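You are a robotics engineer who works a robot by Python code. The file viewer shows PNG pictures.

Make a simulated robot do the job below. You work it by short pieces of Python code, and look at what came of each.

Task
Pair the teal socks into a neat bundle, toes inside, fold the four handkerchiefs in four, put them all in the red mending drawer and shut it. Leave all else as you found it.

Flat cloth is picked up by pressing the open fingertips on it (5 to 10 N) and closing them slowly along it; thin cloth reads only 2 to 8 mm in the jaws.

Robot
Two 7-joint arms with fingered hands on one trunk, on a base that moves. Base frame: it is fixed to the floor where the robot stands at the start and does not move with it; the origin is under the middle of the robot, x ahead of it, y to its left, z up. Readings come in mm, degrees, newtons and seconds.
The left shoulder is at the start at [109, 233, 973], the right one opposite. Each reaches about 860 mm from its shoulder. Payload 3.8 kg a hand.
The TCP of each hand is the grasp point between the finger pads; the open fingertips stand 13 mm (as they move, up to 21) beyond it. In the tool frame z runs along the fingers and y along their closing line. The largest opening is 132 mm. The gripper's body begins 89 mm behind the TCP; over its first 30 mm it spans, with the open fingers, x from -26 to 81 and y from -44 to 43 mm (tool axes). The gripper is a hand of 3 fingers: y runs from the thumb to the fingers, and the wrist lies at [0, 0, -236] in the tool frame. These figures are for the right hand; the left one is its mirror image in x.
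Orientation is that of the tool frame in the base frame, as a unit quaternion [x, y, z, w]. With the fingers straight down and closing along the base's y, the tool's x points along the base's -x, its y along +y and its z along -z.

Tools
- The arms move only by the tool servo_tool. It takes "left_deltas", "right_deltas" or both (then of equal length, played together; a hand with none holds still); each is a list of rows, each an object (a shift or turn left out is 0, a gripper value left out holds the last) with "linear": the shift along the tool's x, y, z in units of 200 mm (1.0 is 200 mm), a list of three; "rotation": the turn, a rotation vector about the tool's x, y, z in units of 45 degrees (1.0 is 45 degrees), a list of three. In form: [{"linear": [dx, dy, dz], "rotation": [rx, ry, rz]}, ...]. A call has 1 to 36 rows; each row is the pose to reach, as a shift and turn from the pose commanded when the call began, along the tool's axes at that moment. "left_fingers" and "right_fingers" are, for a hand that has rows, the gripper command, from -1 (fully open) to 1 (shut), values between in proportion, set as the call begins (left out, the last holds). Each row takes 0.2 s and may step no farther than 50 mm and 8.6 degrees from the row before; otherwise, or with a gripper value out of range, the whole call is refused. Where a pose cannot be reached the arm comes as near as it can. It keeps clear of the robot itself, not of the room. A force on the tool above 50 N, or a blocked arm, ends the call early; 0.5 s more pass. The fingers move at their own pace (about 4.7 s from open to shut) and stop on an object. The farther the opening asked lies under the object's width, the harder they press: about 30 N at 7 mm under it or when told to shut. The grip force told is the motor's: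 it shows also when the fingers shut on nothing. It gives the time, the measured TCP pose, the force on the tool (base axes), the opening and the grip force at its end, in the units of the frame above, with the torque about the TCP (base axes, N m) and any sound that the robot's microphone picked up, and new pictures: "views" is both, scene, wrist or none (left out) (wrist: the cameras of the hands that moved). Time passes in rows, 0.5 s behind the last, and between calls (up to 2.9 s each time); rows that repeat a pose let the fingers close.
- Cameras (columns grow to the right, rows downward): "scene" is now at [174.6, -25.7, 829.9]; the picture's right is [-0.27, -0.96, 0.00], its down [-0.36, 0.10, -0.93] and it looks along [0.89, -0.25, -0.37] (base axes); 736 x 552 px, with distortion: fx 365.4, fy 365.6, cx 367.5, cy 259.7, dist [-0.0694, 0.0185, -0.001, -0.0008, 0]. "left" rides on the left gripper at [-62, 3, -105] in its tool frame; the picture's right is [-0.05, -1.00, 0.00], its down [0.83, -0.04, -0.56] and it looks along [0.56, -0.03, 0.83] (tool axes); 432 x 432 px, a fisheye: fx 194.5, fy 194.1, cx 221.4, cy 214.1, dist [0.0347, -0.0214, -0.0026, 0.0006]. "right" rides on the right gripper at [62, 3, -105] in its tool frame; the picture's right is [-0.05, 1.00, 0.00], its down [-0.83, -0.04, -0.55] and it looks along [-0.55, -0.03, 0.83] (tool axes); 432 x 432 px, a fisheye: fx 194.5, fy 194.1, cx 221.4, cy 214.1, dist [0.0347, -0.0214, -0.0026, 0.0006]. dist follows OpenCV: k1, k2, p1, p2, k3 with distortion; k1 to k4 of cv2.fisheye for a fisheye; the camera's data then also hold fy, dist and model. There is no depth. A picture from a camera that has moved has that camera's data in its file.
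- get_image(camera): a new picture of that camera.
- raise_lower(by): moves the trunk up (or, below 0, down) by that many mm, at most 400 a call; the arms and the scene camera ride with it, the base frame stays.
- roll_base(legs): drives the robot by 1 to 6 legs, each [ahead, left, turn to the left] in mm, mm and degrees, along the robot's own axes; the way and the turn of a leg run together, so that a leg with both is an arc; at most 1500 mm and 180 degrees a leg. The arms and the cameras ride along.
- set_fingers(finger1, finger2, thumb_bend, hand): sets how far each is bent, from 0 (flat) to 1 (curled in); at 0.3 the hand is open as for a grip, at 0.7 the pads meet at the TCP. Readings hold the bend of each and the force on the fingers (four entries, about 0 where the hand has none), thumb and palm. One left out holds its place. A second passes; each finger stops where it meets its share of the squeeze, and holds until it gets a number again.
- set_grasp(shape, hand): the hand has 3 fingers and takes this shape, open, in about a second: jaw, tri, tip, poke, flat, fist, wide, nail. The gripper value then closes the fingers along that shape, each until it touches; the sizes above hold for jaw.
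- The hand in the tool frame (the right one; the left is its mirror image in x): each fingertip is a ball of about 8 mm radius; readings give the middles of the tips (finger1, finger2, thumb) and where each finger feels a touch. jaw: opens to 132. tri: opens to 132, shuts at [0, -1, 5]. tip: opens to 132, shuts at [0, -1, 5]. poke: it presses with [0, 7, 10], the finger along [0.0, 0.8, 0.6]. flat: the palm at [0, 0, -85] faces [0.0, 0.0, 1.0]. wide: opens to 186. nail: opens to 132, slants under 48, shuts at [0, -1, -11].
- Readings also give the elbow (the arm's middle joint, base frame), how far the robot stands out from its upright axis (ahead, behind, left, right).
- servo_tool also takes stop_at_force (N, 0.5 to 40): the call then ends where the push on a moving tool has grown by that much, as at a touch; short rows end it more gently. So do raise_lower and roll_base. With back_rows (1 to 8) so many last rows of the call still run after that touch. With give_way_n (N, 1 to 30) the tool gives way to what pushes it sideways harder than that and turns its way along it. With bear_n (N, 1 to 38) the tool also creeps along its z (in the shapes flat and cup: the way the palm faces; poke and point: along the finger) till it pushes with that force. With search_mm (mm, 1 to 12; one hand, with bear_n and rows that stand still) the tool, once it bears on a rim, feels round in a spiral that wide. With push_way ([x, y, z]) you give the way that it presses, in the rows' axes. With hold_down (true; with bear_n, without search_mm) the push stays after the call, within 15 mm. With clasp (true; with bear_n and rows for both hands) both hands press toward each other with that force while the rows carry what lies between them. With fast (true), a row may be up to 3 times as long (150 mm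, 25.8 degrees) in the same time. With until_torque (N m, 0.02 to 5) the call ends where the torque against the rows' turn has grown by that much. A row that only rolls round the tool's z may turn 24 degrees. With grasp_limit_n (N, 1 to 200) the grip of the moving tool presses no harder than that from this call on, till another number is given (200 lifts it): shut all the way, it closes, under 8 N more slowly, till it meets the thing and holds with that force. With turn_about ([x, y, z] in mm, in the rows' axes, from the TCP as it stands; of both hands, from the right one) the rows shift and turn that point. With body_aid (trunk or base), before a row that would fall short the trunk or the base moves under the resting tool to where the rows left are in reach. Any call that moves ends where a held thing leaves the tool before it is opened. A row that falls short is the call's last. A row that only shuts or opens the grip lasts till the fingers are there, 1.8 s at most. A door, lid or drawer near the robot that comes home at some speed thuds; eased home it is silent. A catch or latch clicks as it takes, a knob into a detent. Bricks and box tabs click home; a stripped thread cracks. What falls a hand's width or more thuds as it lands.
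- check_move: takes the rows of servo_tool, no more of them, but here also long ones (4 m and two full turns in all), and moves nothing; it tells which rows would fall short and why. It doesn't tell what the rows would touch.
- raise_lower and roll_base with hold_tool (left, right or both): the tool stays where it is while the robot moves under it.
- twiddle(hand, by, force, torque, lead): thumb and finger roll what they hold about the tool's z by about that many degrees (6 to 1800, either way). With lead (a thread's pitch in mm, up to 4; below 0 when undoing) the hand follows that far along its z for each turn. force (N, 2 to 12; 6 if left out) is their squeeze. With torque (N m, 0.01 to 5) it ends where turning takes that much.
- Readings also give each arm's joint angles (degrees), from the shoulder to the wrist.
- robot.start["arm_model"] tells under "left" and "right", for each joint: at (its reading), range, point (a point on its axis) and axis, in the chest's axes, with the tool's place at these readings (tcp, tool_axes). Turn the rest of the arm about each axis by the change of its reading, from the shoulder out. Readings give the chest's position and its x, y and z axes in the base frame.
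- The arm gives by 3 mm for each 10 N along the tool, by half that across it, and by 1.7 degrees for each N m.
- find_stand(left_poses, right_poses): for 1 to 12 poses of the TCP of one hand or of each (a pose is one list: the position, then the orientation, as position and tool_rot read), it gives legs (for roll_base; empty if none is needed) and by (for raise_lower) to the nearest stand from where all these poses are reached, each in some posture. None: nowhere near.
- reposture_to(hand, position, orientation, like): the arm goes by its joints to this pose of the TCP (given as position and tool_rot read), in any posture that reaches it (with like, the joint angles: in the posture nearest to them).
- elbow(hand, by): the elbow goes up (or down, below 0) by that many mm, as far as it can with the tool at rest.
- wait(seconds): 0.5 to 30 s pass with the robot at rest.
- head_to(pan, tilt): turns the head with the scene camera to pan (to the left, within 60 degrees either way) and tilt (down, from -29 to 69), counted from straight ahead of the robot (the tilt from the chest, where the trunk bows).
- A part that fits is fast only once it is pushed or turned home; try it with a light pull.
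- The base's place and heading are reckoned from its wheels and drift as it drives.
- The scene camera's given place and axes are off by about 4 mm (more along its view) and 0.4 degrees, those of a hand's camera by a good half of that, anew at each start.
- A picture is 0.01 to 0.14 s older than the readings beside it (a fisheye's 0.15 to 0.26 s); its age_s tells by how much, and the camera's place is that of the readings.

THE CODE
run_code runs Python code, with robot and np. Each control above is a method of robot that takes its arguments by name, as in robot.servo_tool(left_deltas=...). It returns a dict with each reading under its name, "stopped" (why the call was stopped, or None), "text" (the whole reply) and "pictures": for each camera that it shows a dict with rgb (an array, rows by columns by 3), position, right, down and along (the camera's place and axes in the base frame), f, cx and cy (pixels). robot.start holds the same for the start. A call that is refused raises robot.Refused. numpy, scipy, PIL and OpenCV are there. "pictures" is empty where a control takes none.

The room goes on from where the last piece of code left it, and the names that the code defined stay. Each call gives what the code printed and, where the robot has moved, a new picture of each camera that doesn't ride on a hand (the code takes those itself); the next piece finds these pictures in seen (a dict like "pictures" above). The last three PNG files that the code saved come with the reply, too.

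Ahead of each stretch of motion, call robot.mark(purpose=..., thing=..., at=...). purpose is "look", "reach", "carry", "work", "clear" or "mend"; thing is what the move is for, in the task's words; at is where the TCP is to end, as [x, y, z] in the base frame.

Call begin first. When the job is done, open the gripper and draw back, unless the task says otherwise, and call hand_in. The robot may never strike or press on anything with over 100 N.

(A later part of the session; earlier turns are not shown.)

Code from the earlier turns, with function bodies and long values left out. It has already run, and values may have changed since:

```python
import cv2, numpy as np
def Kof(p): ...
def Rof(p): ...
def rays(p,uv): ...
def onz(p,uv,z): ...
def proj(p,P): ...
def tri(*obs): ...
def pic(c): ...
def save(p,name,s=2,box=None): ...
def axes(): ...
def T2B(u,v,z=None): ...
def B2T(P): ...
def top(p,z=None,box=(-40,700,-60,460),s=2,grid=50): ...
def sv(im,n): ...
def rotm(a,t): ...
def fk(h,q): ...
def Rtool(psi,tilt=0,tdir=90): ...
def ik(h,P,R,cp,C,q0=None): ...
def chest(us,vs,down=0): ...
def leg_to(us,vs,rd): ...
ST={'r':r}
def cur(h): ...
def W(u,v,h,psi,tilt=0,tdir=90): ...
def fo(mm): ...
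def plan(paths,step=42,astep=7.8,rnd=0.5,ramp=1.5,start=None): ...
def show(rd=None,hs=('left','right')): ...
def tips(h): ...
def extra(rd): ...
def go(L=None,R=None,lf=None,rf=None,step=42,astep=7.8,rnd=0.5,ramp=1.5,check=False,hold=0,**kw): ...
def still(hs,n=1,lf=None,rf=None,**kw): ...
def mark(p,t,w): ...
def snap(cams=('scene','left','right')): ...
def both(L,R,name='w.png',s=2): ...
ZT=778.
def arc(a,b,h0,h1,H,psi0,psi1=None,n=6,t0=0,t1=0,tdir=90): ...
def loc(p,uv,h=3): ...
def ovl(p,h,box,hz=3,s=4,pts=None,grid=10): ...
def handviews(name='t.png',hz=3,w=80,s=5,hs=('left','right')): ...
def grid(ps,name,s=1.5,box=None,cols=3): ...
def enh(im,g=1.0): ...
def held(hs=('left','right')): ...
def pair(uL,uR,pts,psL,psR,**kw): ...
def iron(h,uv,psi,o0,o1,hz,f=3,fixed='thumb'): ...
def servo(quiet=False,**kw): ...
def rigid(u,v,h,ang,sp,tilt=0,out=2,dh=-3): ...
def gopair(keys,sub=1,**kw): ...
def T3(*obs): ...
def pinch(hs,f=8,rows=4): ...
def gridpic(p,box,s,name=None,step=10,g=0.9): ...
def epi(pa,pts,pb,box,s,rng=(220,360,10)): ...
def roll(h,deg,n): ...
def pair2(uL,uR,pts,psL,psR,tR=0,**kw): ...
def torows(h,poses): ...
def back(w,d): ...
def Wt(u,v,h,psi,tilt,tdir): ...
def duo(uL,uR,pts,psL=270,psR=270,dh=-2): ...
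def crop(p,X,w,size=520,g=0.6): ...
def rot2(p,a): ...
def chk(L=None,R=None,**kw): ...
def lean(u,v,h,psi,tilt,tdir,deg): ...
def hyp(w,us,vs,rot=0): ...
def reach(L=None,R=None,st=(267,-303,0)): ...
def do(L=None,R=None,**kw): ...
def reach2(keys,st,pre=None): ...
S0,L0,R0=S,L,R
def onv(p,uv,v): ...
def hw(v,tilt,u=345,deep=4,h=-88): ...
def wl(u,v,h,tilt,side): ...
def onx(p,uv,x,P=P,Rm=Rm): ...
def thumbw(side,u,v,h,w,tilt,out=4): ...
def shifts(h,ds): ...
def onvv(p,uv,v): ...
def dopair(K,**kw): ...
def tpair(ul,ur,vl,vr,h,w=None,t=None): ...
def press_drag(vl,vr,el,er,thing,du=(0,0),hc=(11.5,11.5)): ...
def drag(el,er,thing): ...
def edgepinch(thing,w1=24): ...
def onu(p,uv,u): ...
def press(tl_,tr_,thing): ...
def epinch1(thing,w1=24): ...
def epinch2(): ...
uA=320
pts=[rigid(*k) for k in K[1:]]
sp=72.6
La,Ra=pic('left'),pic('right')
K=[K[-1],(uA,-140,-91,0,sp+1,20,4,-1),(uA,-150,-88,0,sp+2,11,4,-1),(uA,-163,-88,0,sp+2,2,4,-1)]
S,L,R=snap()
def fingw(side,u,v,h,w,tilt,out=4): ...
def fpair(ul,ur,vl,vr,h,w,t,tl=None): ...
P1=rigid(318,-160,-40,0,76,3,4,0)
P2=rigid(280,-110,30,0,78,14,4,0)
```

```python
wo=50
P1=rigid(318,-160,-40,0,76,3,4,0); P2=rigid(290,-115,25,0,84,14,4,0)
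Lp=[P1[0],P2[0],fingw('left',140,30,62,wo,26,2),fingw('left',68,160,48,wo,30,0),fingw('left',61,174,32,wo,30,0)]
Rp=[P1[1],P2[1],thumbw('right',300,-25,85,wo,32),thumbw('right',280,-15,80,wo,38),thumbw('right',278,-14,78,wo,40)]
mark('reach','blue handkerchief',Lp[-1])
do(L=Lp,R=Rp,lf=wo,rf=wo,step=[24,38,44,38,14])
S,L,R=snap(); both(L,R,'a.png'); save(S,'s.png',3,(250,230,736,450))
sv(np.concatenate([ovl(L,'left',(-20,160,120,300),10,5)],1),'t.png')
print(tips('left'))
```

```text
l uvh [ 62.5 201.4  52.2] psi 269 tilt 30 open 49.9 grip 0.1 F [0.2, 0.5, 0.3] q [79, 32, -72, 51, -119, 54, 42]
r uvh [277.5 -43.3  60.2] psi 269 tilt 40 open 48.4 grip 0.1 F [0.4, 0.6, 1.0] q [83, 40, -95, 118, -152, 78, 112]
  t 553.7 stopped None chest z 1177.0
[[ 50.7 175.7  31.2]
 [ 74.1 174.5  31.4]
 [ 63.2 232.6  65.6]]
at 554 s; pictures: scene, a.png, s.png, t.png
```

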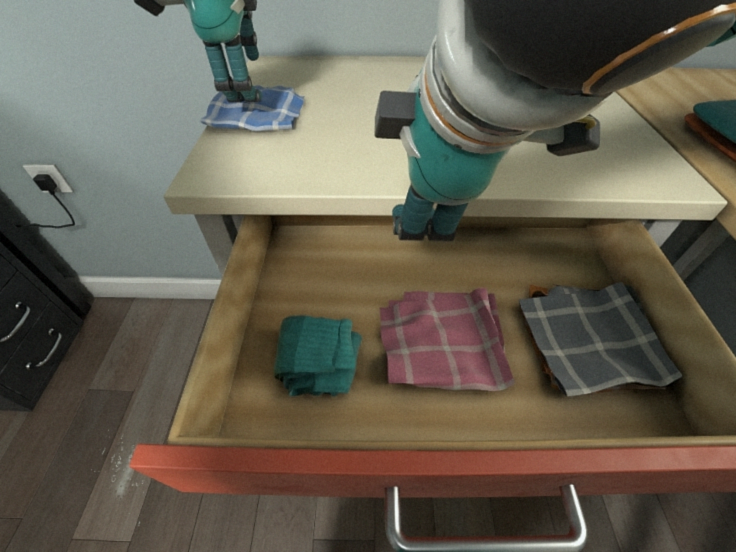

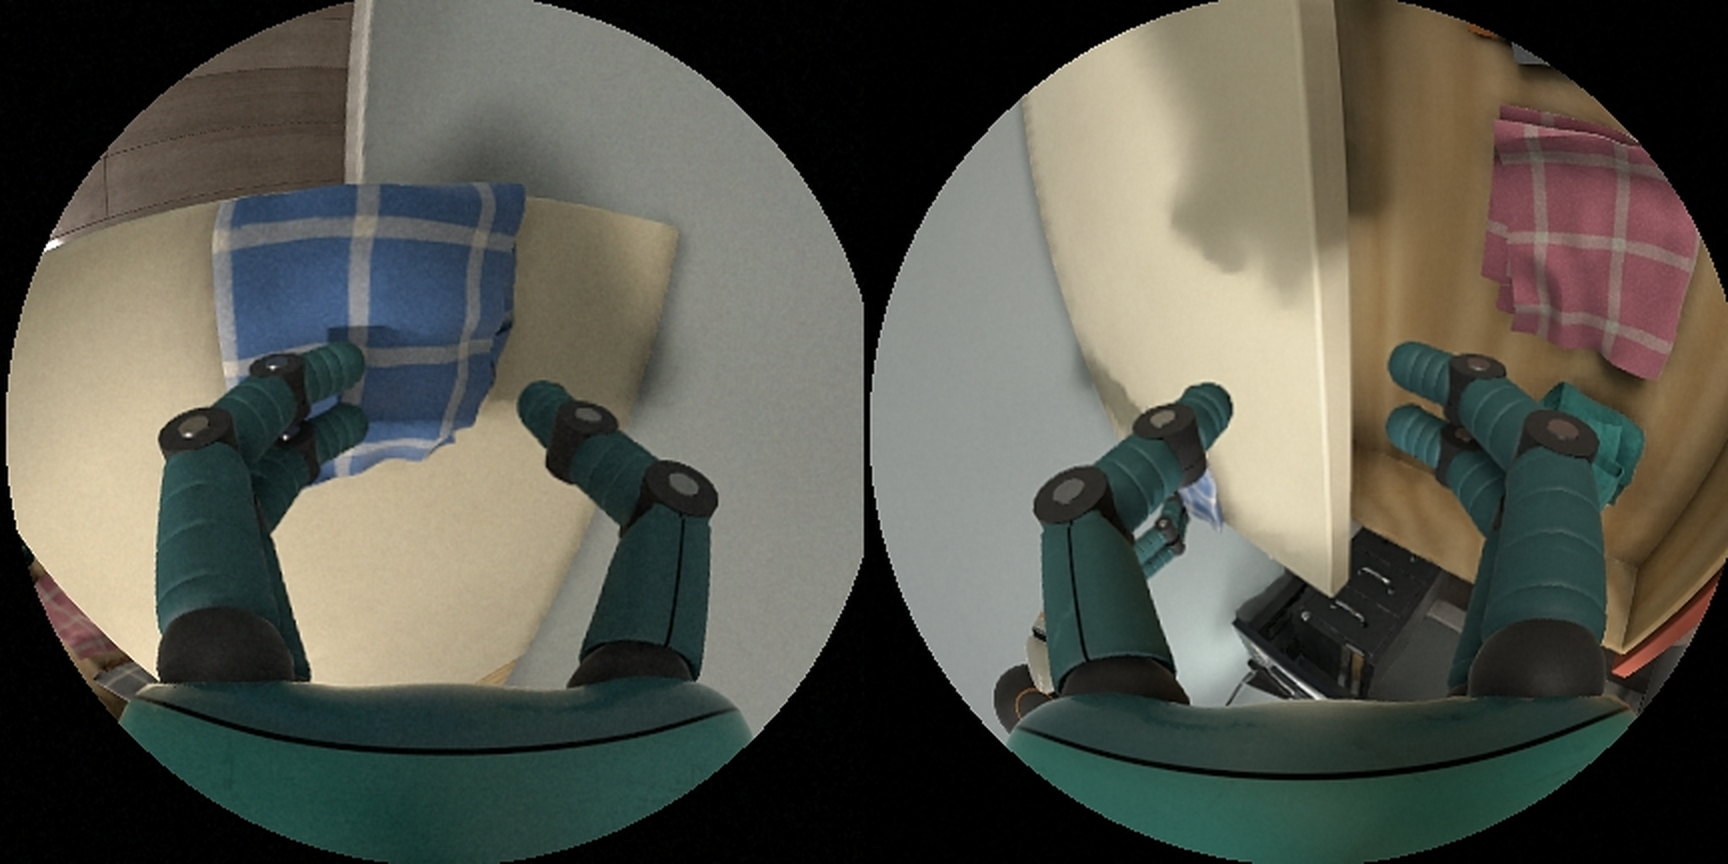

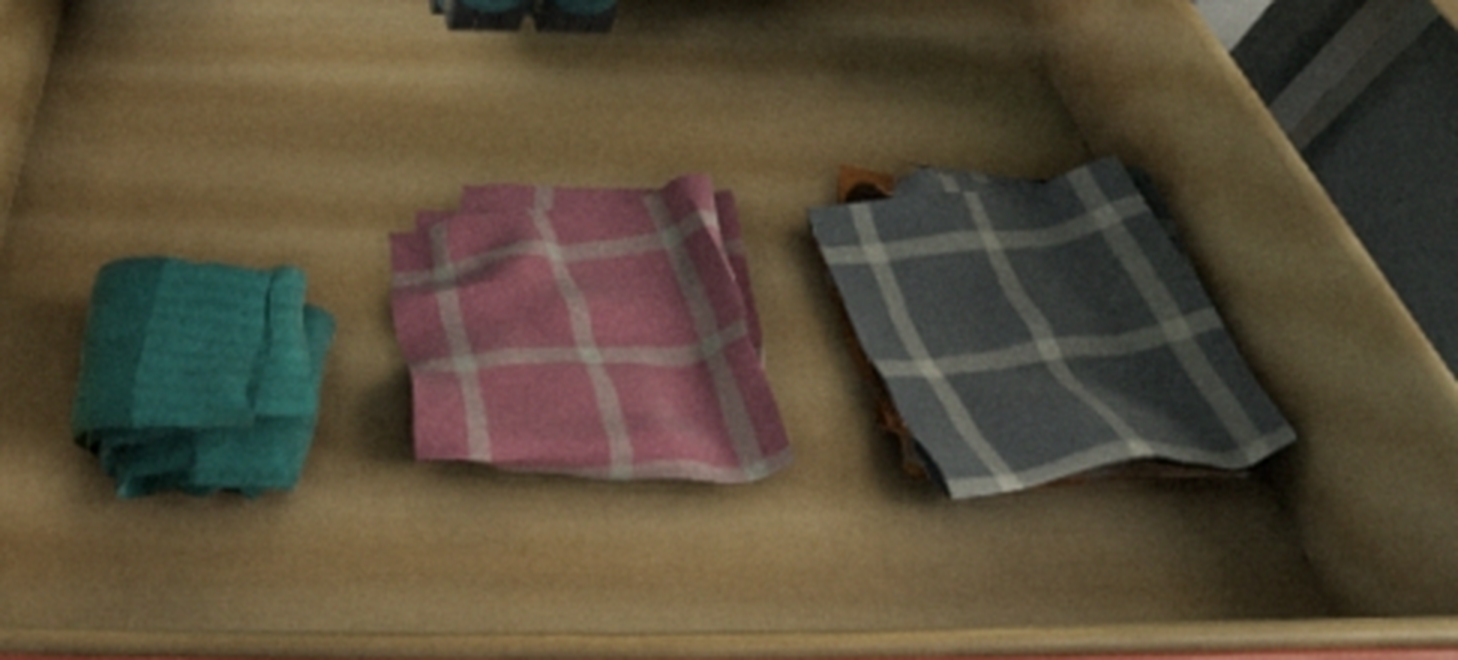

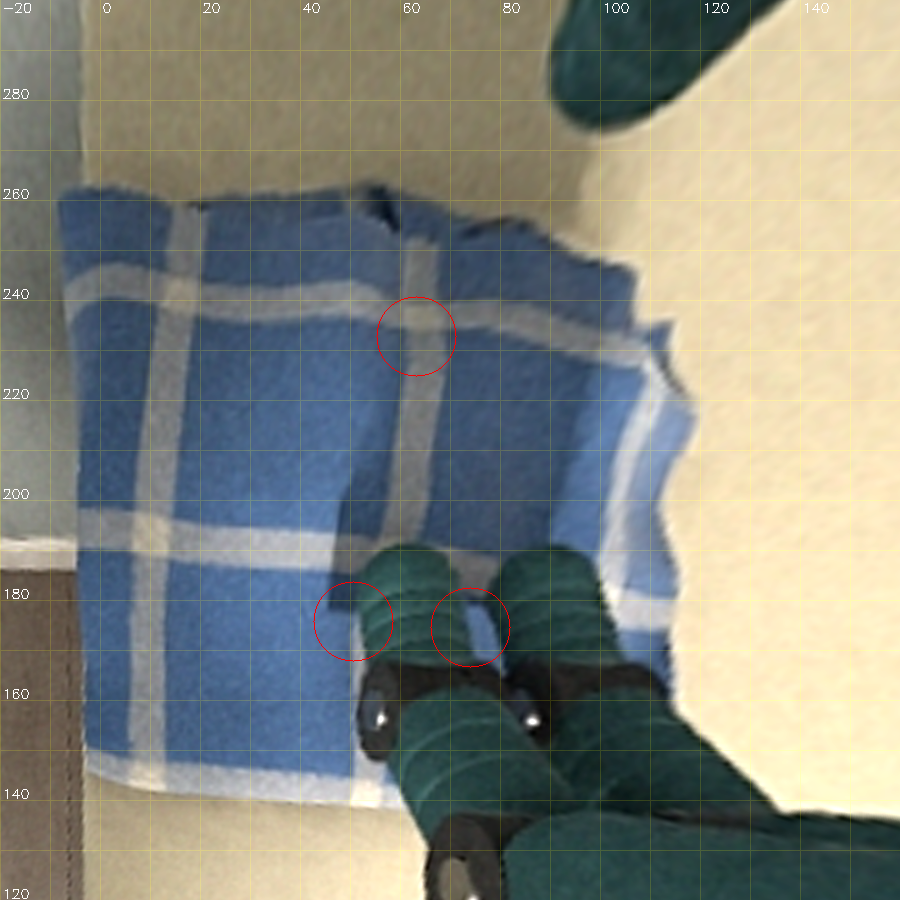

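```python
pw30=[0,0.5,0.866]
tl=tips('left')[:2].mean(0)
rows=shifts('left',[((60-tl[0])*a,(172-tl[1])*a,(10.5-tl[2])*b) for a,b in zip([0.6,1,1,1,1,1],[0.2,0.55,0.85,1,1,1])])
mark('reach','blue handkerchief',fingw('left',60,172,11,wo,30,0))
servo(left_deltas=rows,bear_n=6,push_way=pw30)
tl=tips('left')[:2].mean(0); print(tl)
if ST['r']['left_force'][2]>3:
    n=13; x=np.arange(1,n+1)/n; fr=0.55*x+0.45*(3*x**2-2*x**3)
    rows=shifts('left',[((160-tl[0])*f,(7-tl[1])*f,0) for f in fr])
    t=robot.check_move(left_deltas=rows)['text'].split('\n')[0]; print(t)
    if t.startswith('every'):
        mark('work','blue handkerchief',fingw('left',160,7,11,wo,30,0))
        servo(left_deltas=rows,bear_n=6,push_way=pw30); print(tips('left'))
S,L,R=snap(); both(L,R,'a.png'); save(S,'s.png',4,(200,100,440,280))
```

```text
l uvh [ 60.7 198.3  27.3] psi 269 tilt 30 open 48.7 grip 0.1 F [0.1, 1.3, 8.2] q [77, 31, -72, 49, -120, 52, 42]
  t 555.4 stopped None chest z 1177.0
[ 60.5 173.8   7.4]
every row is in reach
l uvh [160.8  33.3  28.8] psi 270 tilt 30 open 49.6 grip 0.0 F [1.3, 1.7, 6.1] q [72, 36, -76, 96, -141, 74, 81]
  t 558.4 stopped None chest z 1177.0
[[149.    7.    7.4]
 [173.4   8.4   7.1]
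 [161.4  64.4  42.5]]
at 558 s; pictures: scene, a.png, s.png
```

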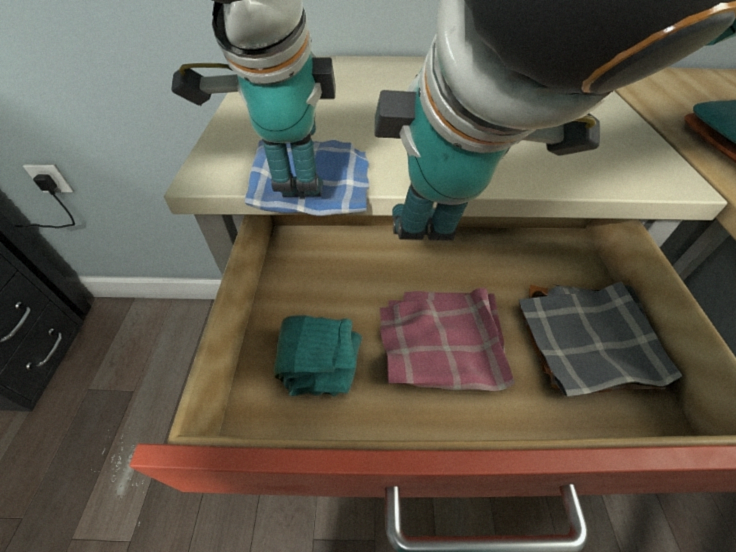

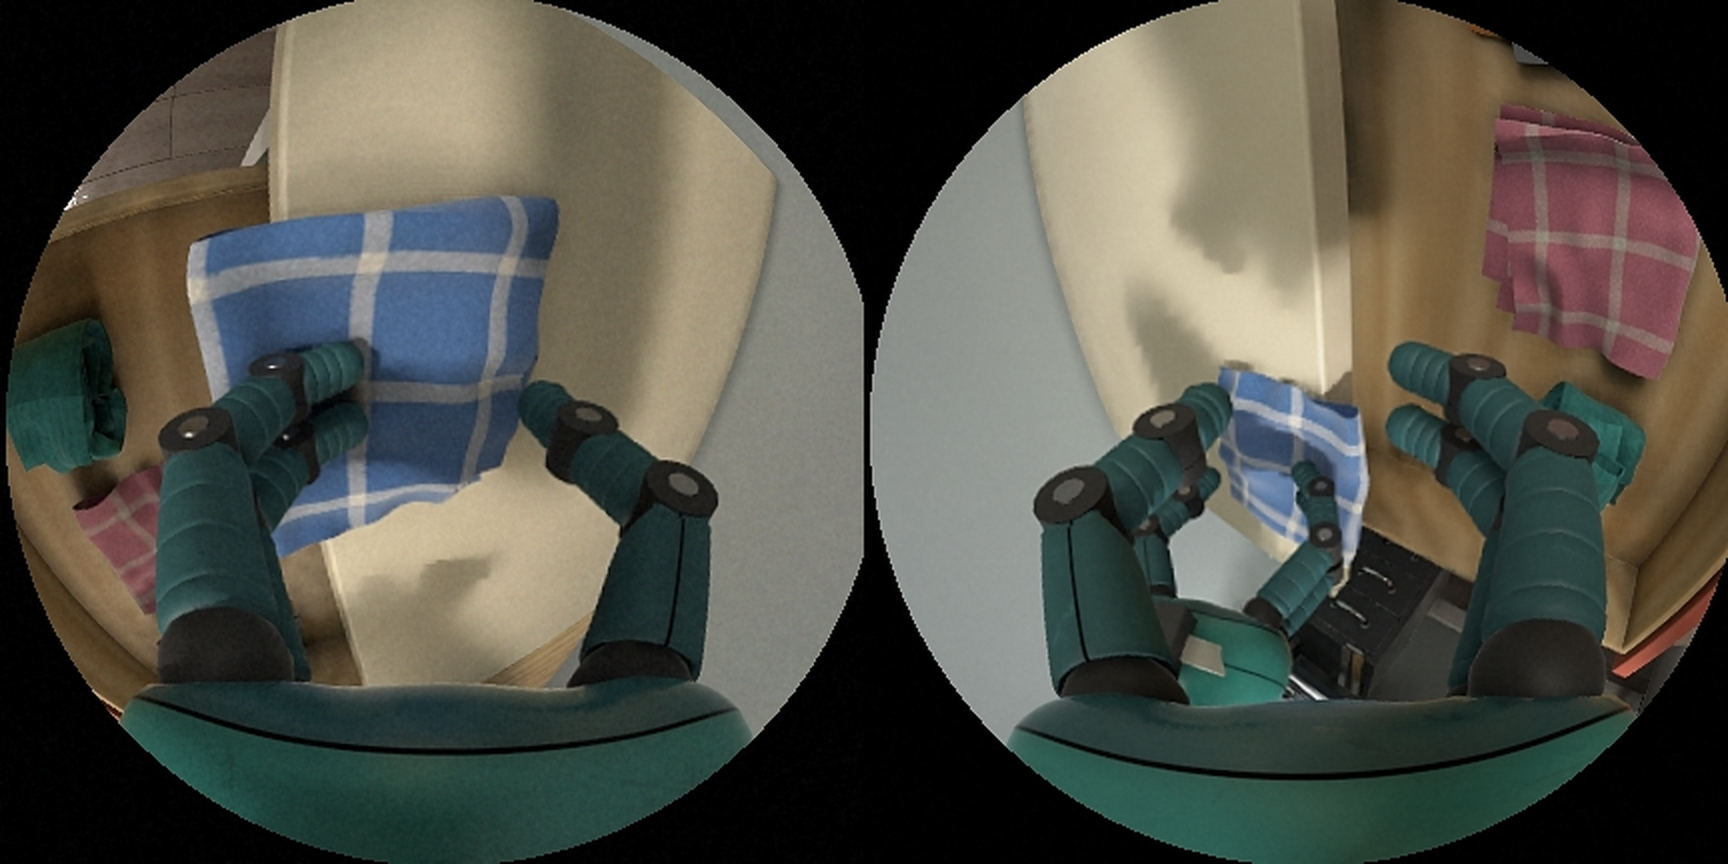

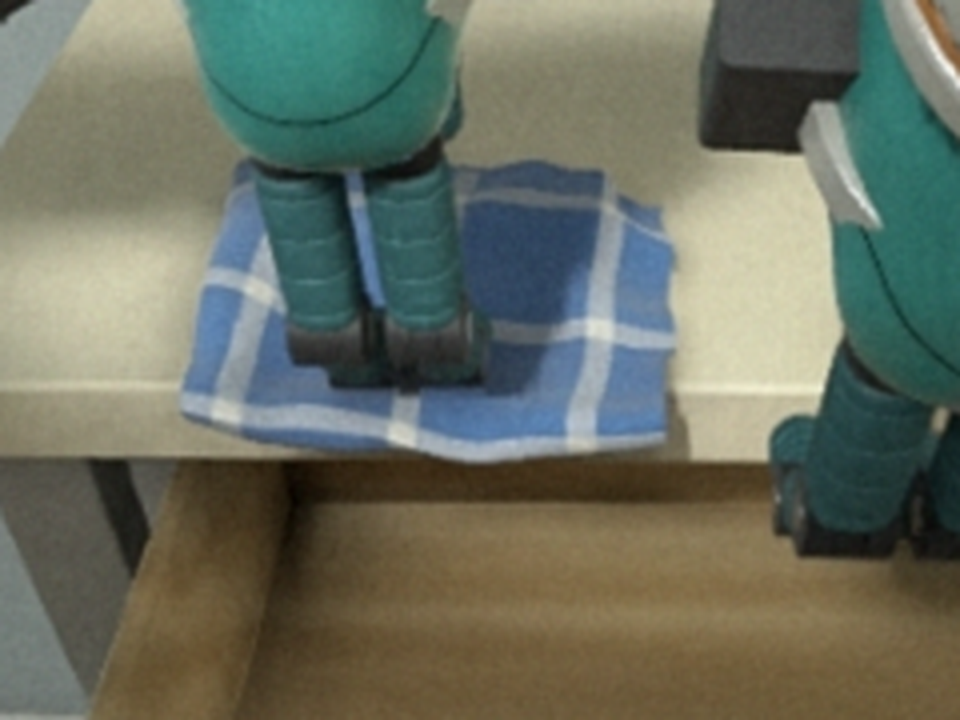

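```python
print('edge L',loc(L,(143,90),0),loc(L,(172,300),0),'R',loc(R,(221,100),0),loc(R,(228,180),0),'apex',loc(L,(96,140),12),loc(R,(249,215),10),loc(S,(367,210),8),loc(S,(245,203),14))
th=40; pw=[0,float(np.sin(np.radians(th))),float(np.cos(np.radians(th)))]
Lp=[fingw('left',158,4,32,wo,31,1),fingw('left',130,-48,30,wo,36,3),thumbw('left',121,4,24,wo,40),thumbw('left',121,4.5,9,wo,40)]
Rp=[thumbw('right',262,-10,70,wo,40),thumbw('right',214,0,52,wo,40),thumbw('right',196,5,26,wo,40),thumbw('right',196,6,11,wo,40)]
print(chk(L=Lp,R=Rp,step=[14,26,22,9]))
```

```text
edge L [[92.3 -3. ]] [[289.   -4.1]] R [[333.5   3.7]] [[254.8   1.6]] apex [[115.1 -31. ]] [[230.6 -30.6]] [[228.6 -33.1]] [[103.7 -29.3]]
every row is in reach
at 558 s; pictures: scene
```

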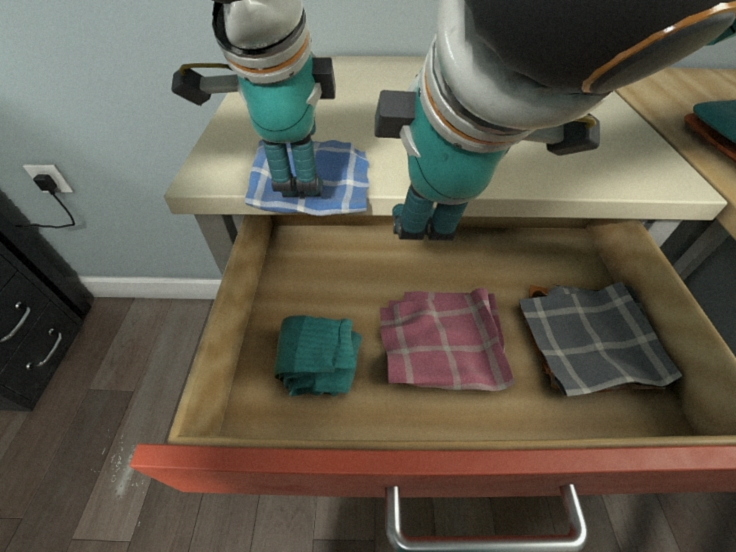

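```python
wo=56
Lp=[fingw('left',159,4,32,wo,31,1),fingw('left',135,-56,30,wo,36,3),thumbw('left',127,2,24,wo,40),thumbw('left',127,3.5,8.5,wo,40)]
Rp=[thumbw('right',264,-10,70,wo,40),thumbw('right',218,-2,52,wo,40),thumbw('right',202,4,27,wo,40),thumbw('right',202,6,11,wo,40)]
mark('reach','blue handkerchief',Lp[-1])
do(L=Lp,R=Rp,lf=wo,rf=wo,step=[14,26,22,9],rnd=0.4)
S,L,R=snap(); both(L,R,'a.png'); print(tips('left'),tips('right'))
```

```text
l uvh [127.9 -29.4 -13.7] psi 272 tilt 40 open 57.7 grip 0.0 F [0.2, 0.7, 3.7] q [67, 44, -90, 111, -164, 70, 103]
r uvh [200.8 -24.6  -8.2] psi 268 tilt 40 open 55.1 grip 0.0 F [0.6, 0.7, 1.9] q [79, 23, -96, 97, -155, 74, 112]
  t 561.0 stopped None chest z 1177.2
[[117.5 -54.3 -40.3]
 [141.6 -54.6 -41.8]
 [127.3   2.4   8.2]] [[211.6 -47.7 -35.3]
 [186.9 -49.  -35.2]
 [201.2   7.7  12.3]]
at 561 s; pictures: scene, a.png
```

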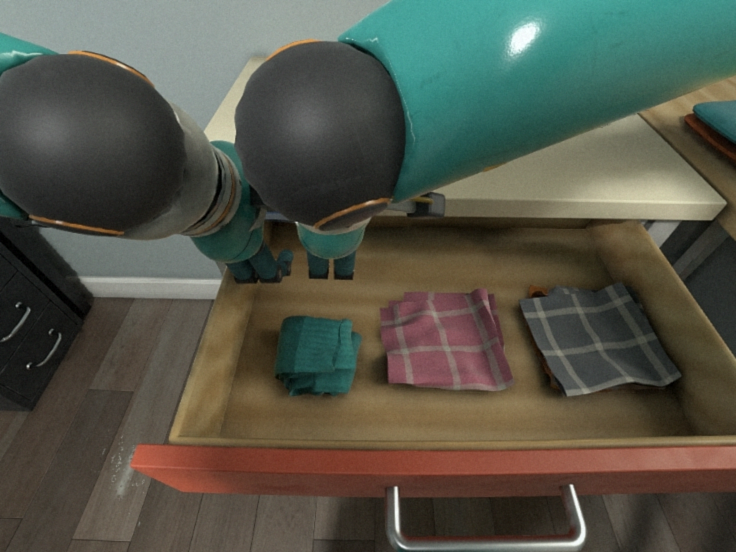

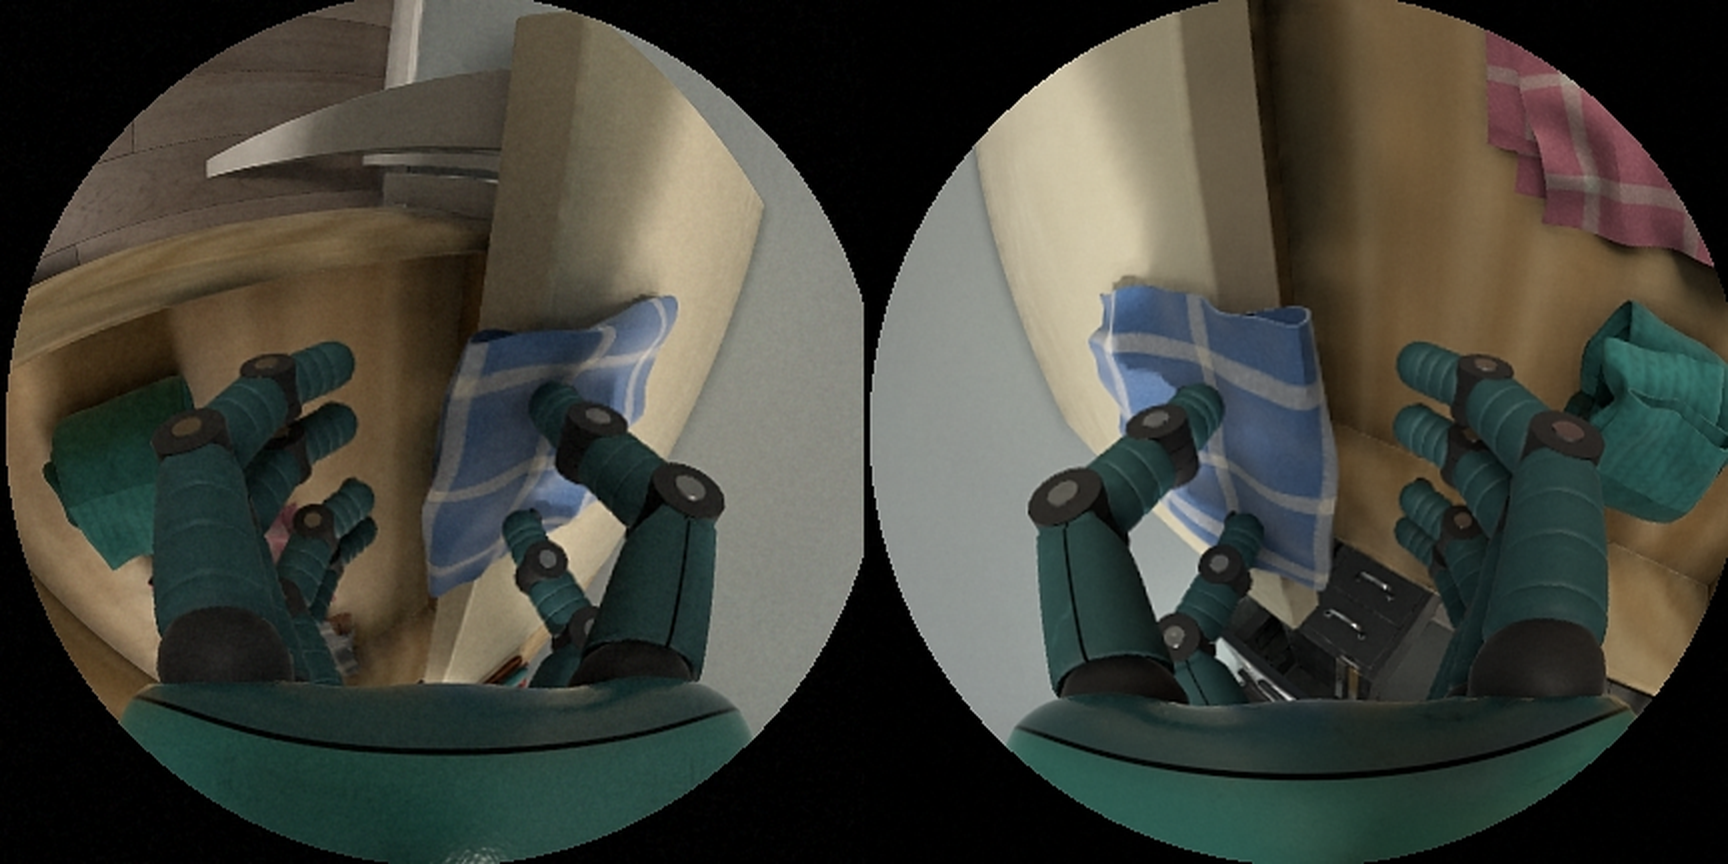

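```python
epinch1('blue handkerchief')
La,Ra=pic('left'),pic('right')
if max(ST['r']['left_force'][2],ST['r']['right_force'][2])<14: epinch2()
S,L,R=snap(); grid([La,Ra,L,R],'a.png',2.6,box=(80,100,370,340),cols=2)
```

```text
l uvh [128.8 -14.6   0.7] psi 272 tilt 40 open 16.8 grip 3.9 F [-1.8, 0.9, 10.6] q [68, 45, -88, 110, -162, 69, 101]
r uvh [200.3 -11.7   4.9] psi 268 tilt 41 open 14.8 grip 3.5 F [-2.0, -0.9, 10.6] q [80, 23, -95, 96, -153, 73, 110]
  t 562.7 stopped None chest z 1177.0
[[117.9 -18.   -6.6]
 [128.4  -6.1   8.1]] [[212.3 -16.7  -5.5]
 [200.   -3.6  10.5]]
l uvh [128.6  -8.1  10.9] psi 272 tilt 40 open 9.9 grip 30.2 F [2.4, -2.0, 0.9] q [70, 46, -87, 111, -159, 69, 100]
r uvh [199.9  -4.   15.7] psi 268 tilt 40 open 7.5 grip 27.8 F [-0.7, 3.9, 0.8] q [82, 24, -95, 96, -151, 72, 109]
  t 564.7 stopped None chest z 1177.0
at 565 s; pictures: scene, a.png
```

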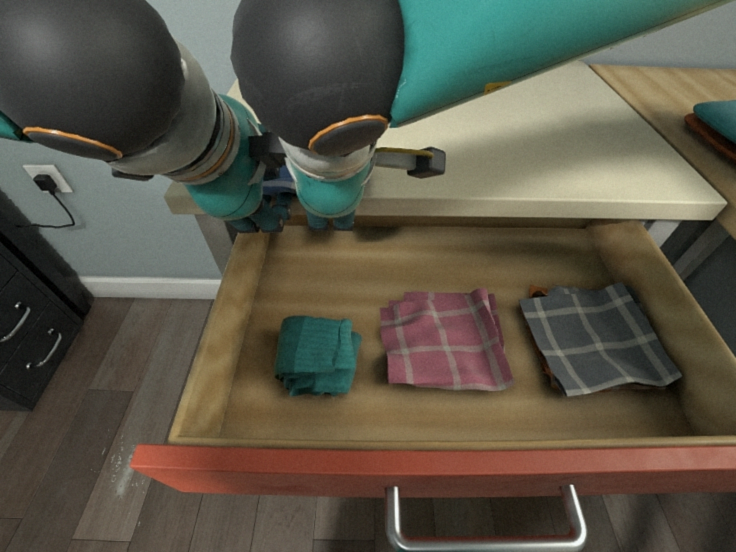

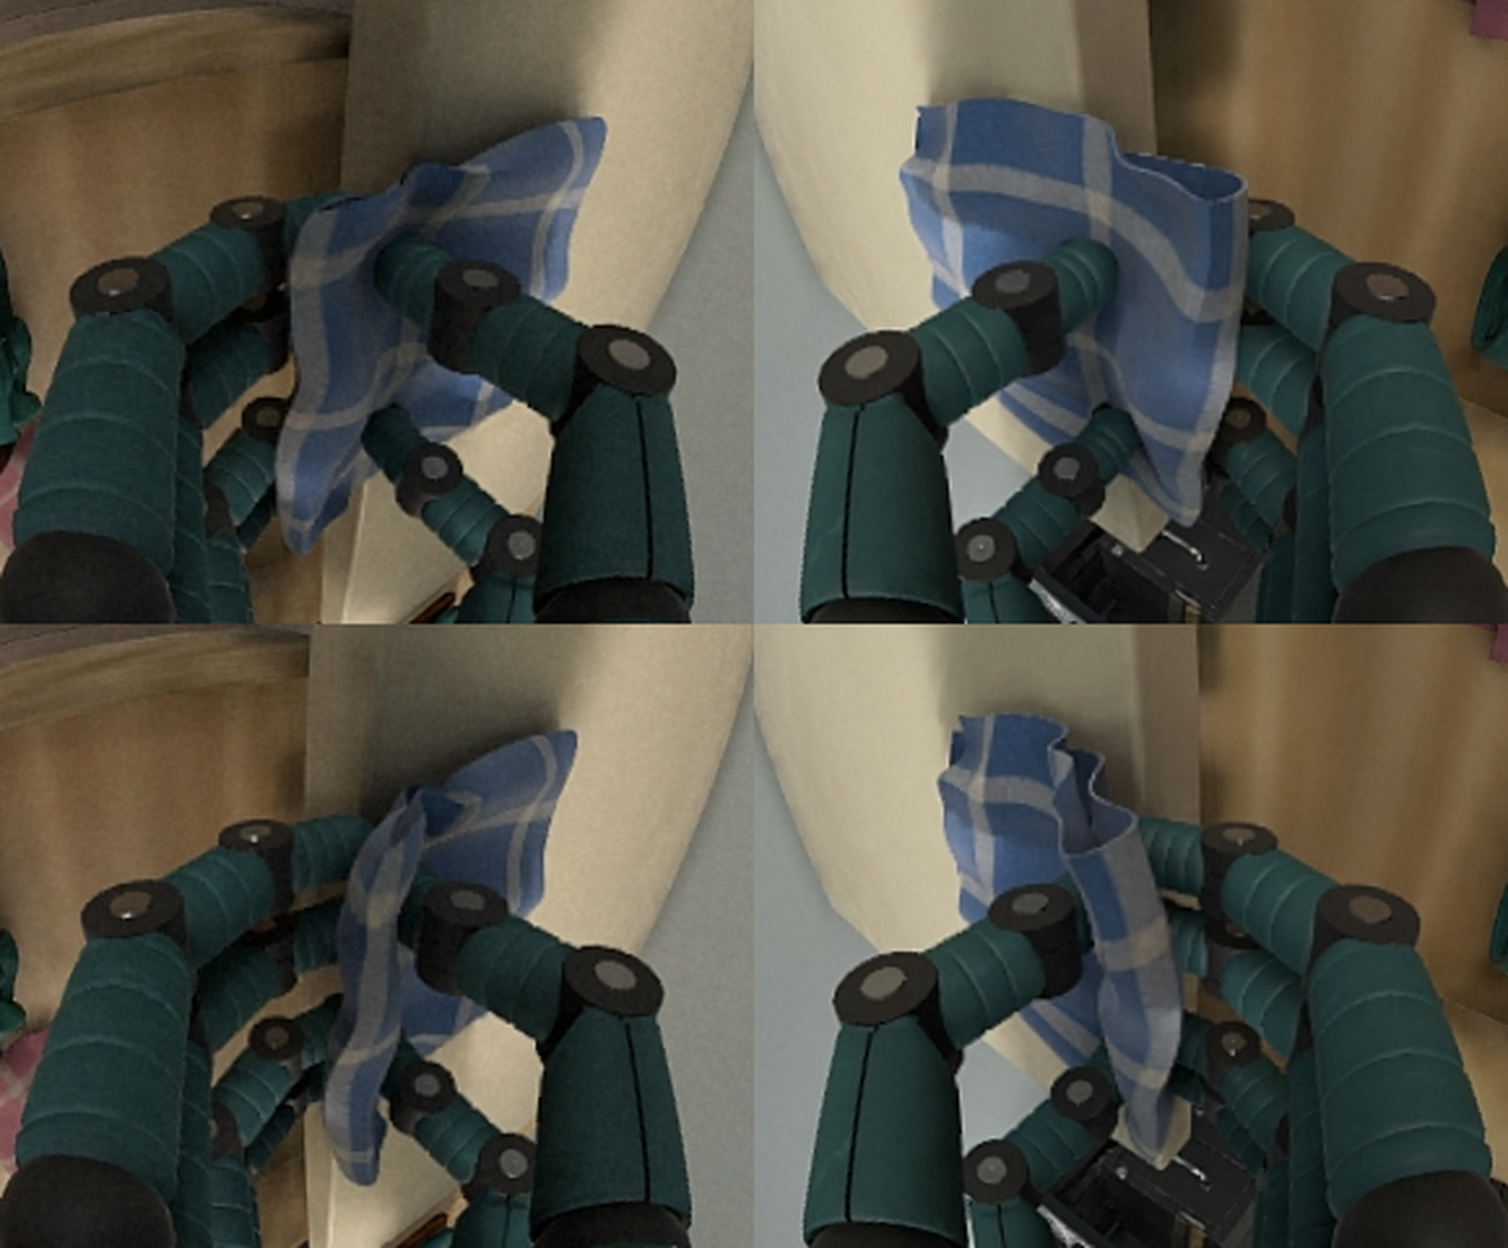

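```python
print([np.round(loc(S,uv,-108)[0]) for uv in [(381,308),(404,292),(494,294),(513,383),(388,383)]])
sp=71.5; uA=316
K=[(164.2,-6,15.7,3,sp,40,4,-4.5),(164.2,-6,25,3,sp,39,4,-4.5),(166,-2,68,3,sp,33,4,-3),(180,-6,108,2,sp,26,4,-2),(250,-34,104,1,sp,25,4,-1.5),(305,-50,75,0,sp,25,4,-1),(uA,-52,42,0,sp,25,4,-1),(uA,-48,8,0,sp,25,4,-1)]
mark('carry','blue handkerchief',rigid(*K[-1])[0])
dopair(K,step=[5,16,22,28,28,20,16])
S,L,R=snap(); both(L,R,'a.png')
X=T2B(uA,-45,ZT-50)
sv(np.concatenate([crop(L,X,110,640),crop(S,X,110,640),crop(R,X,110,640)],1),'t.png')
held()
```

```text
[array([245., -74.]), array([274., -50.]), array([385., -53.]), array([ 380., -167.]), array([ 251., -166.])]
l uvh [280.9 -48.2   6.7] psi 271 tilt 25 open 9.3 grip 29.7 F [1.5, -3.5, 0.0] q [79, 22, -86, 94, -136, 74, 97]
r uvh [351.  -48.5   8.4] psi 269 tilt 25 open 6.1 grip 30.1 F [-0.9, 5.0, 0.7] q [78, 50, -93, 114, -138, 63, 96]
  t 568.6 stopped None chest z 1177.3
at 569 s; pictures: scene, a.png, t.png
```

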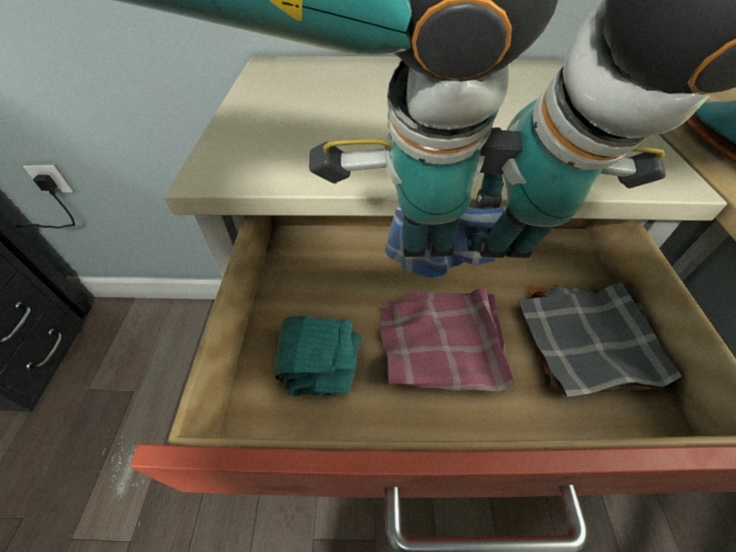

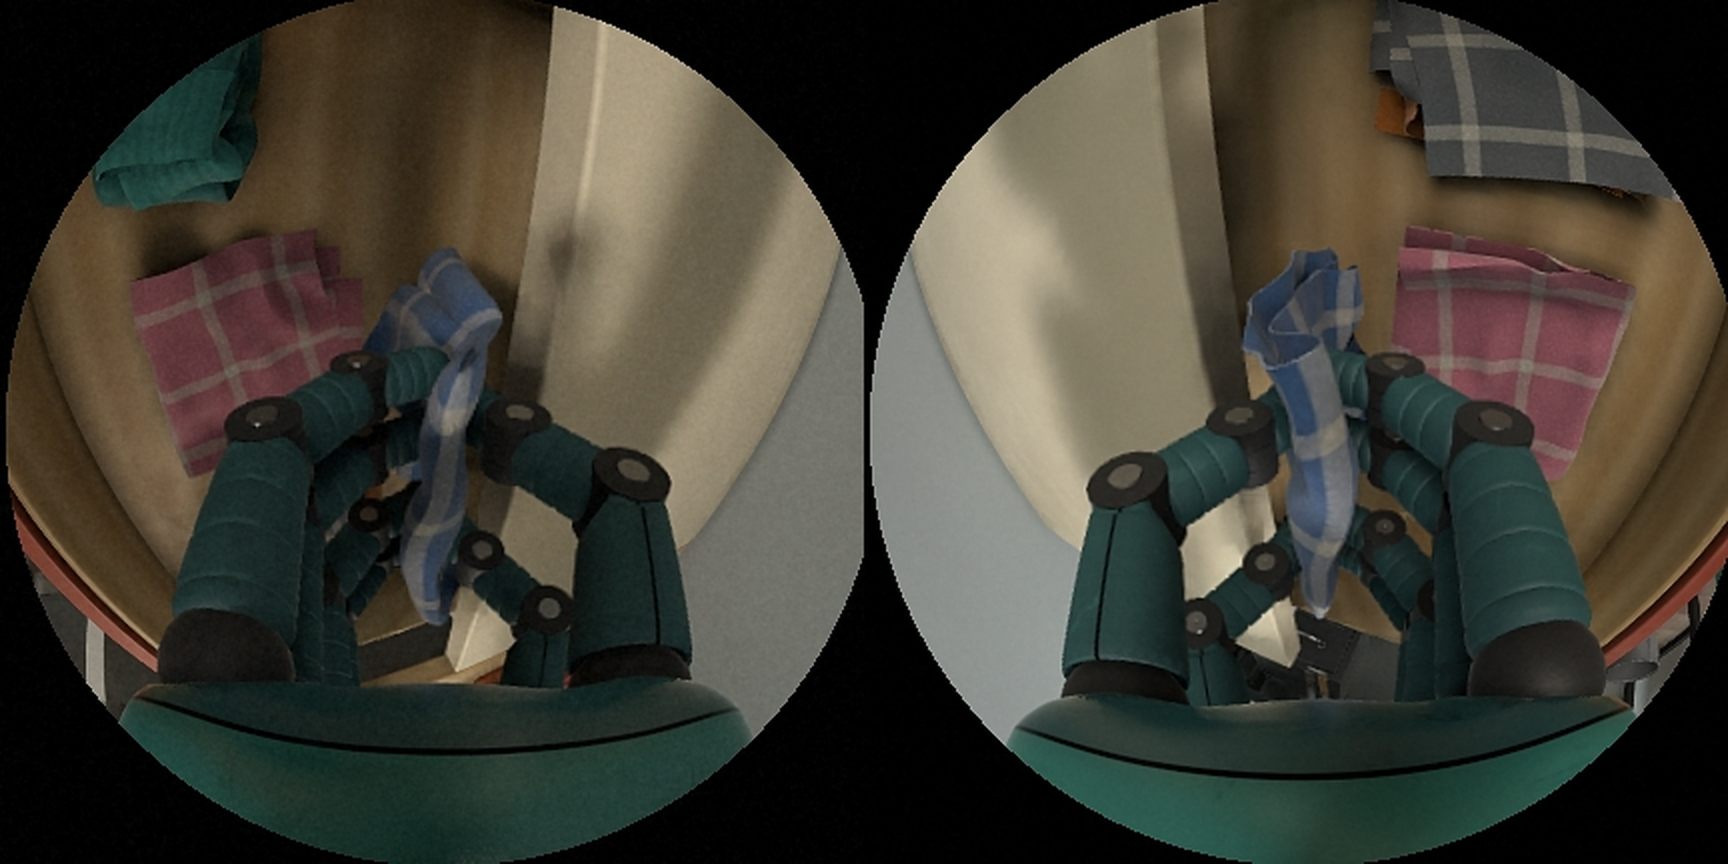

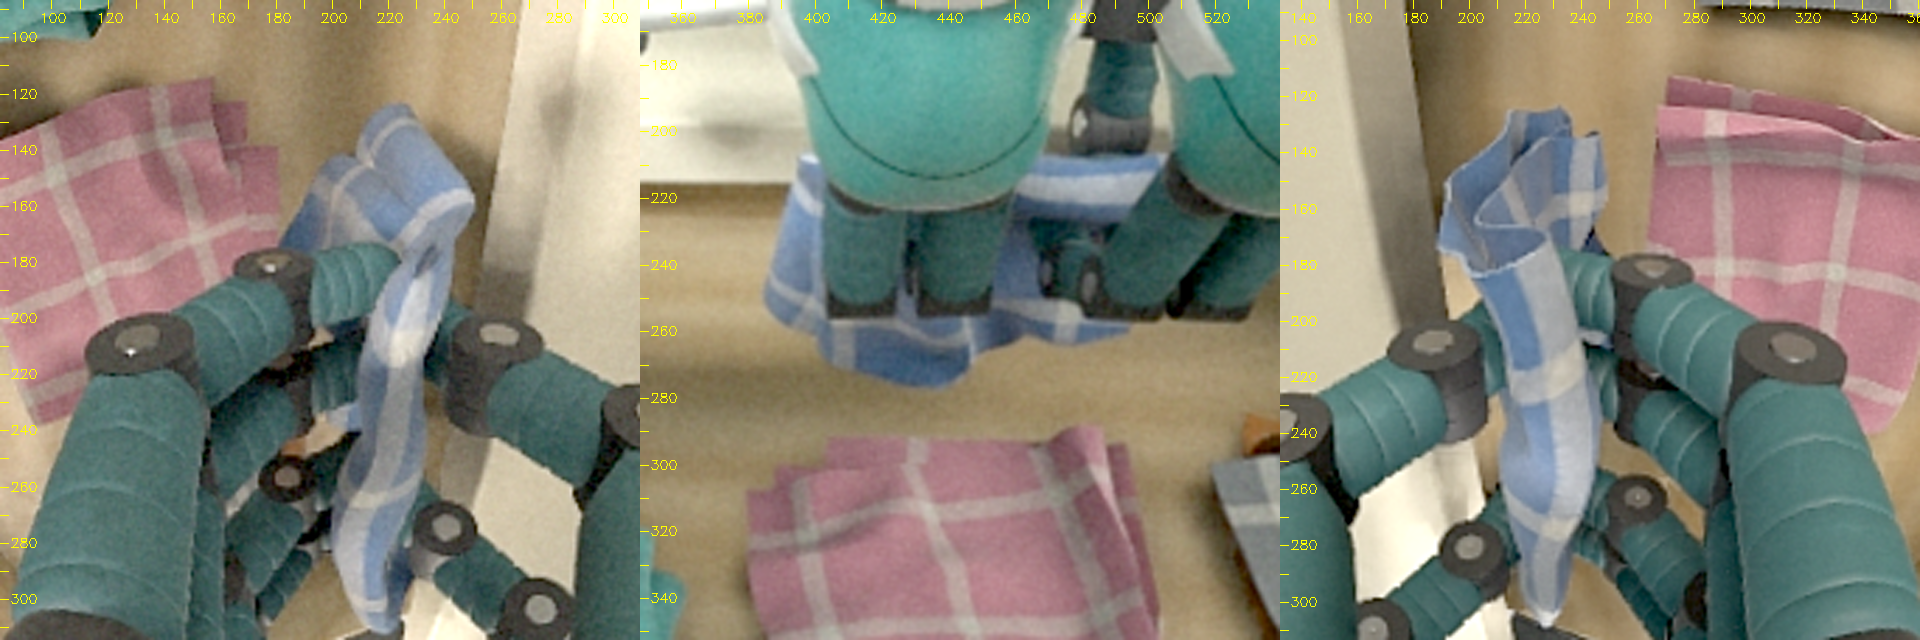

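```python
print('far-left',T3((S,(385,252)),(L,(222,123))),'near-left',T3((S,(401,263)),(L,(200,141))),'right',T3((S,(494,261)),(R,(247,135))),'bulge',onv(S,(435,277),-45),onv(S,(435,277),-55))
sp=69.5
K=[(uA,-48,8,0,sp,25,4,-1),(uA,-55,-12,0,sp,25,4,-1),(uA,-62,-25,0,sp,25,4,-1),(uA,-90,-33,0,sp,25,4,-1),(uA,-115,-51,0,sp,25,4,-1),(uA,-129,-68,0,sp,25,4,-1),(uA,-135,-80,0,sp,25,4,-1)]
K2=[K[-1],(uA,-142,-76,0,sp+2,20,4,-1),(uA,-153,-73,0,sp+4,11,4,-1),(uA,-168,-73,0,sp+5,2,4,-1)]
pts=[rigid(*k) for k in K[1:]+K2[1:]]
print(chk(L=[p[0] for p in pts],R=[p[1] for p in pts],step=14))
```

```text
far-left (array([250.1,  -8.4, -80.4]), [0.8, 0.8]) near-left (array([267.3, -32. , -75.3]), [2.1, 2.1]) right (array([375.7, -40.9, -60.5]), [0.5, 0.5]) bulge [309.5 -45.  -84.1] [306.6 -55.  -71.9]
every row is in reach
at 569 s; pictures: scene
```

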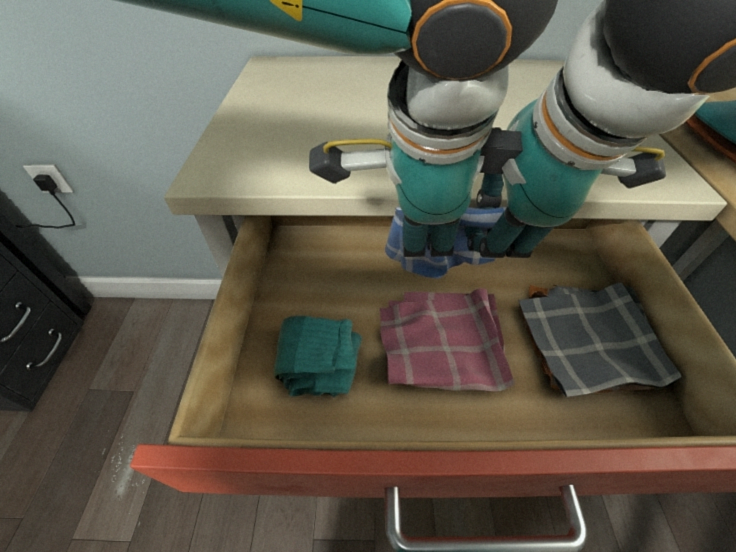

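```python
K=[(uA,-48,8,0,sp,25,4,-1),(uA,-55,-11,0,sp,25,4,-1),(uA,-62,-23,0,sp,25,4,-1),(uA,-90,-30,0,sp,25,4,-1),(uA,-116,-48,0,sp,25,4,-1),(uA,-131,-67,0,sp,25,4,-1),(uA,-136,-79,0,sp,25,4,-1)]
mark('carry','blue handkerchief',rigid(*K[-1])[0])
dopair(K,step=[14,12,16,18,16,12])
La,Ra=pic('left'),pic('right')
K2=[K[-1],(uA,-143,-75,0,sp+2,20,4,-1),(uA,-154,-72,0,sp+4,11,4,-1),(uA,-169,-72,0,sp+5,2,4,-1)]
mark('clear','blue handkerchief',rigid(*K2[-1])[0])
dopair(K2,step=[2.5,4,6],astep=3.5,ramp=1,lf=42,rf=42)
S,L,R=snap(); grid([La,Ra,L,R],'a.png',2.6,box=(80,100,370,340),cols=2)
```

```text
l uvh [ 281.6 -136.   -80. ] psi 271 tilt 25 open 9.3 grip 29.8 F [2.0, -3.5, 0.4] q [69, 17, -95, 97, -150, 76, 109]
r uvh [ 351.7 -135.8  -78.6] psi 269 tilt 25 open 6.1 grip 29.5 F [-0.9, 4.7, 1.0] q [65, 46, -99, 117, -158, 67, 108]
  t 571.6 stopped None chest z 1177.1
l uvh [ 277.  -168.7  -73.8] psi 271 tilt 4 open 42.9 grip 0.1 F [-0.2, 0.2, -0.3] q [70, 19, -87, 93, -122, 72, 93]
r uvh [ 354.9 -168.5  -72.9] psi 270 tilt 4 open 42.9 grip 0.0 F [0.4, 0.4, 0.8] q [72, 48, -98, 112, -122, 58, 90]
  t 574.1 stopped None chest z 1177.0
at 574 s; pictures: scene, a.png
```

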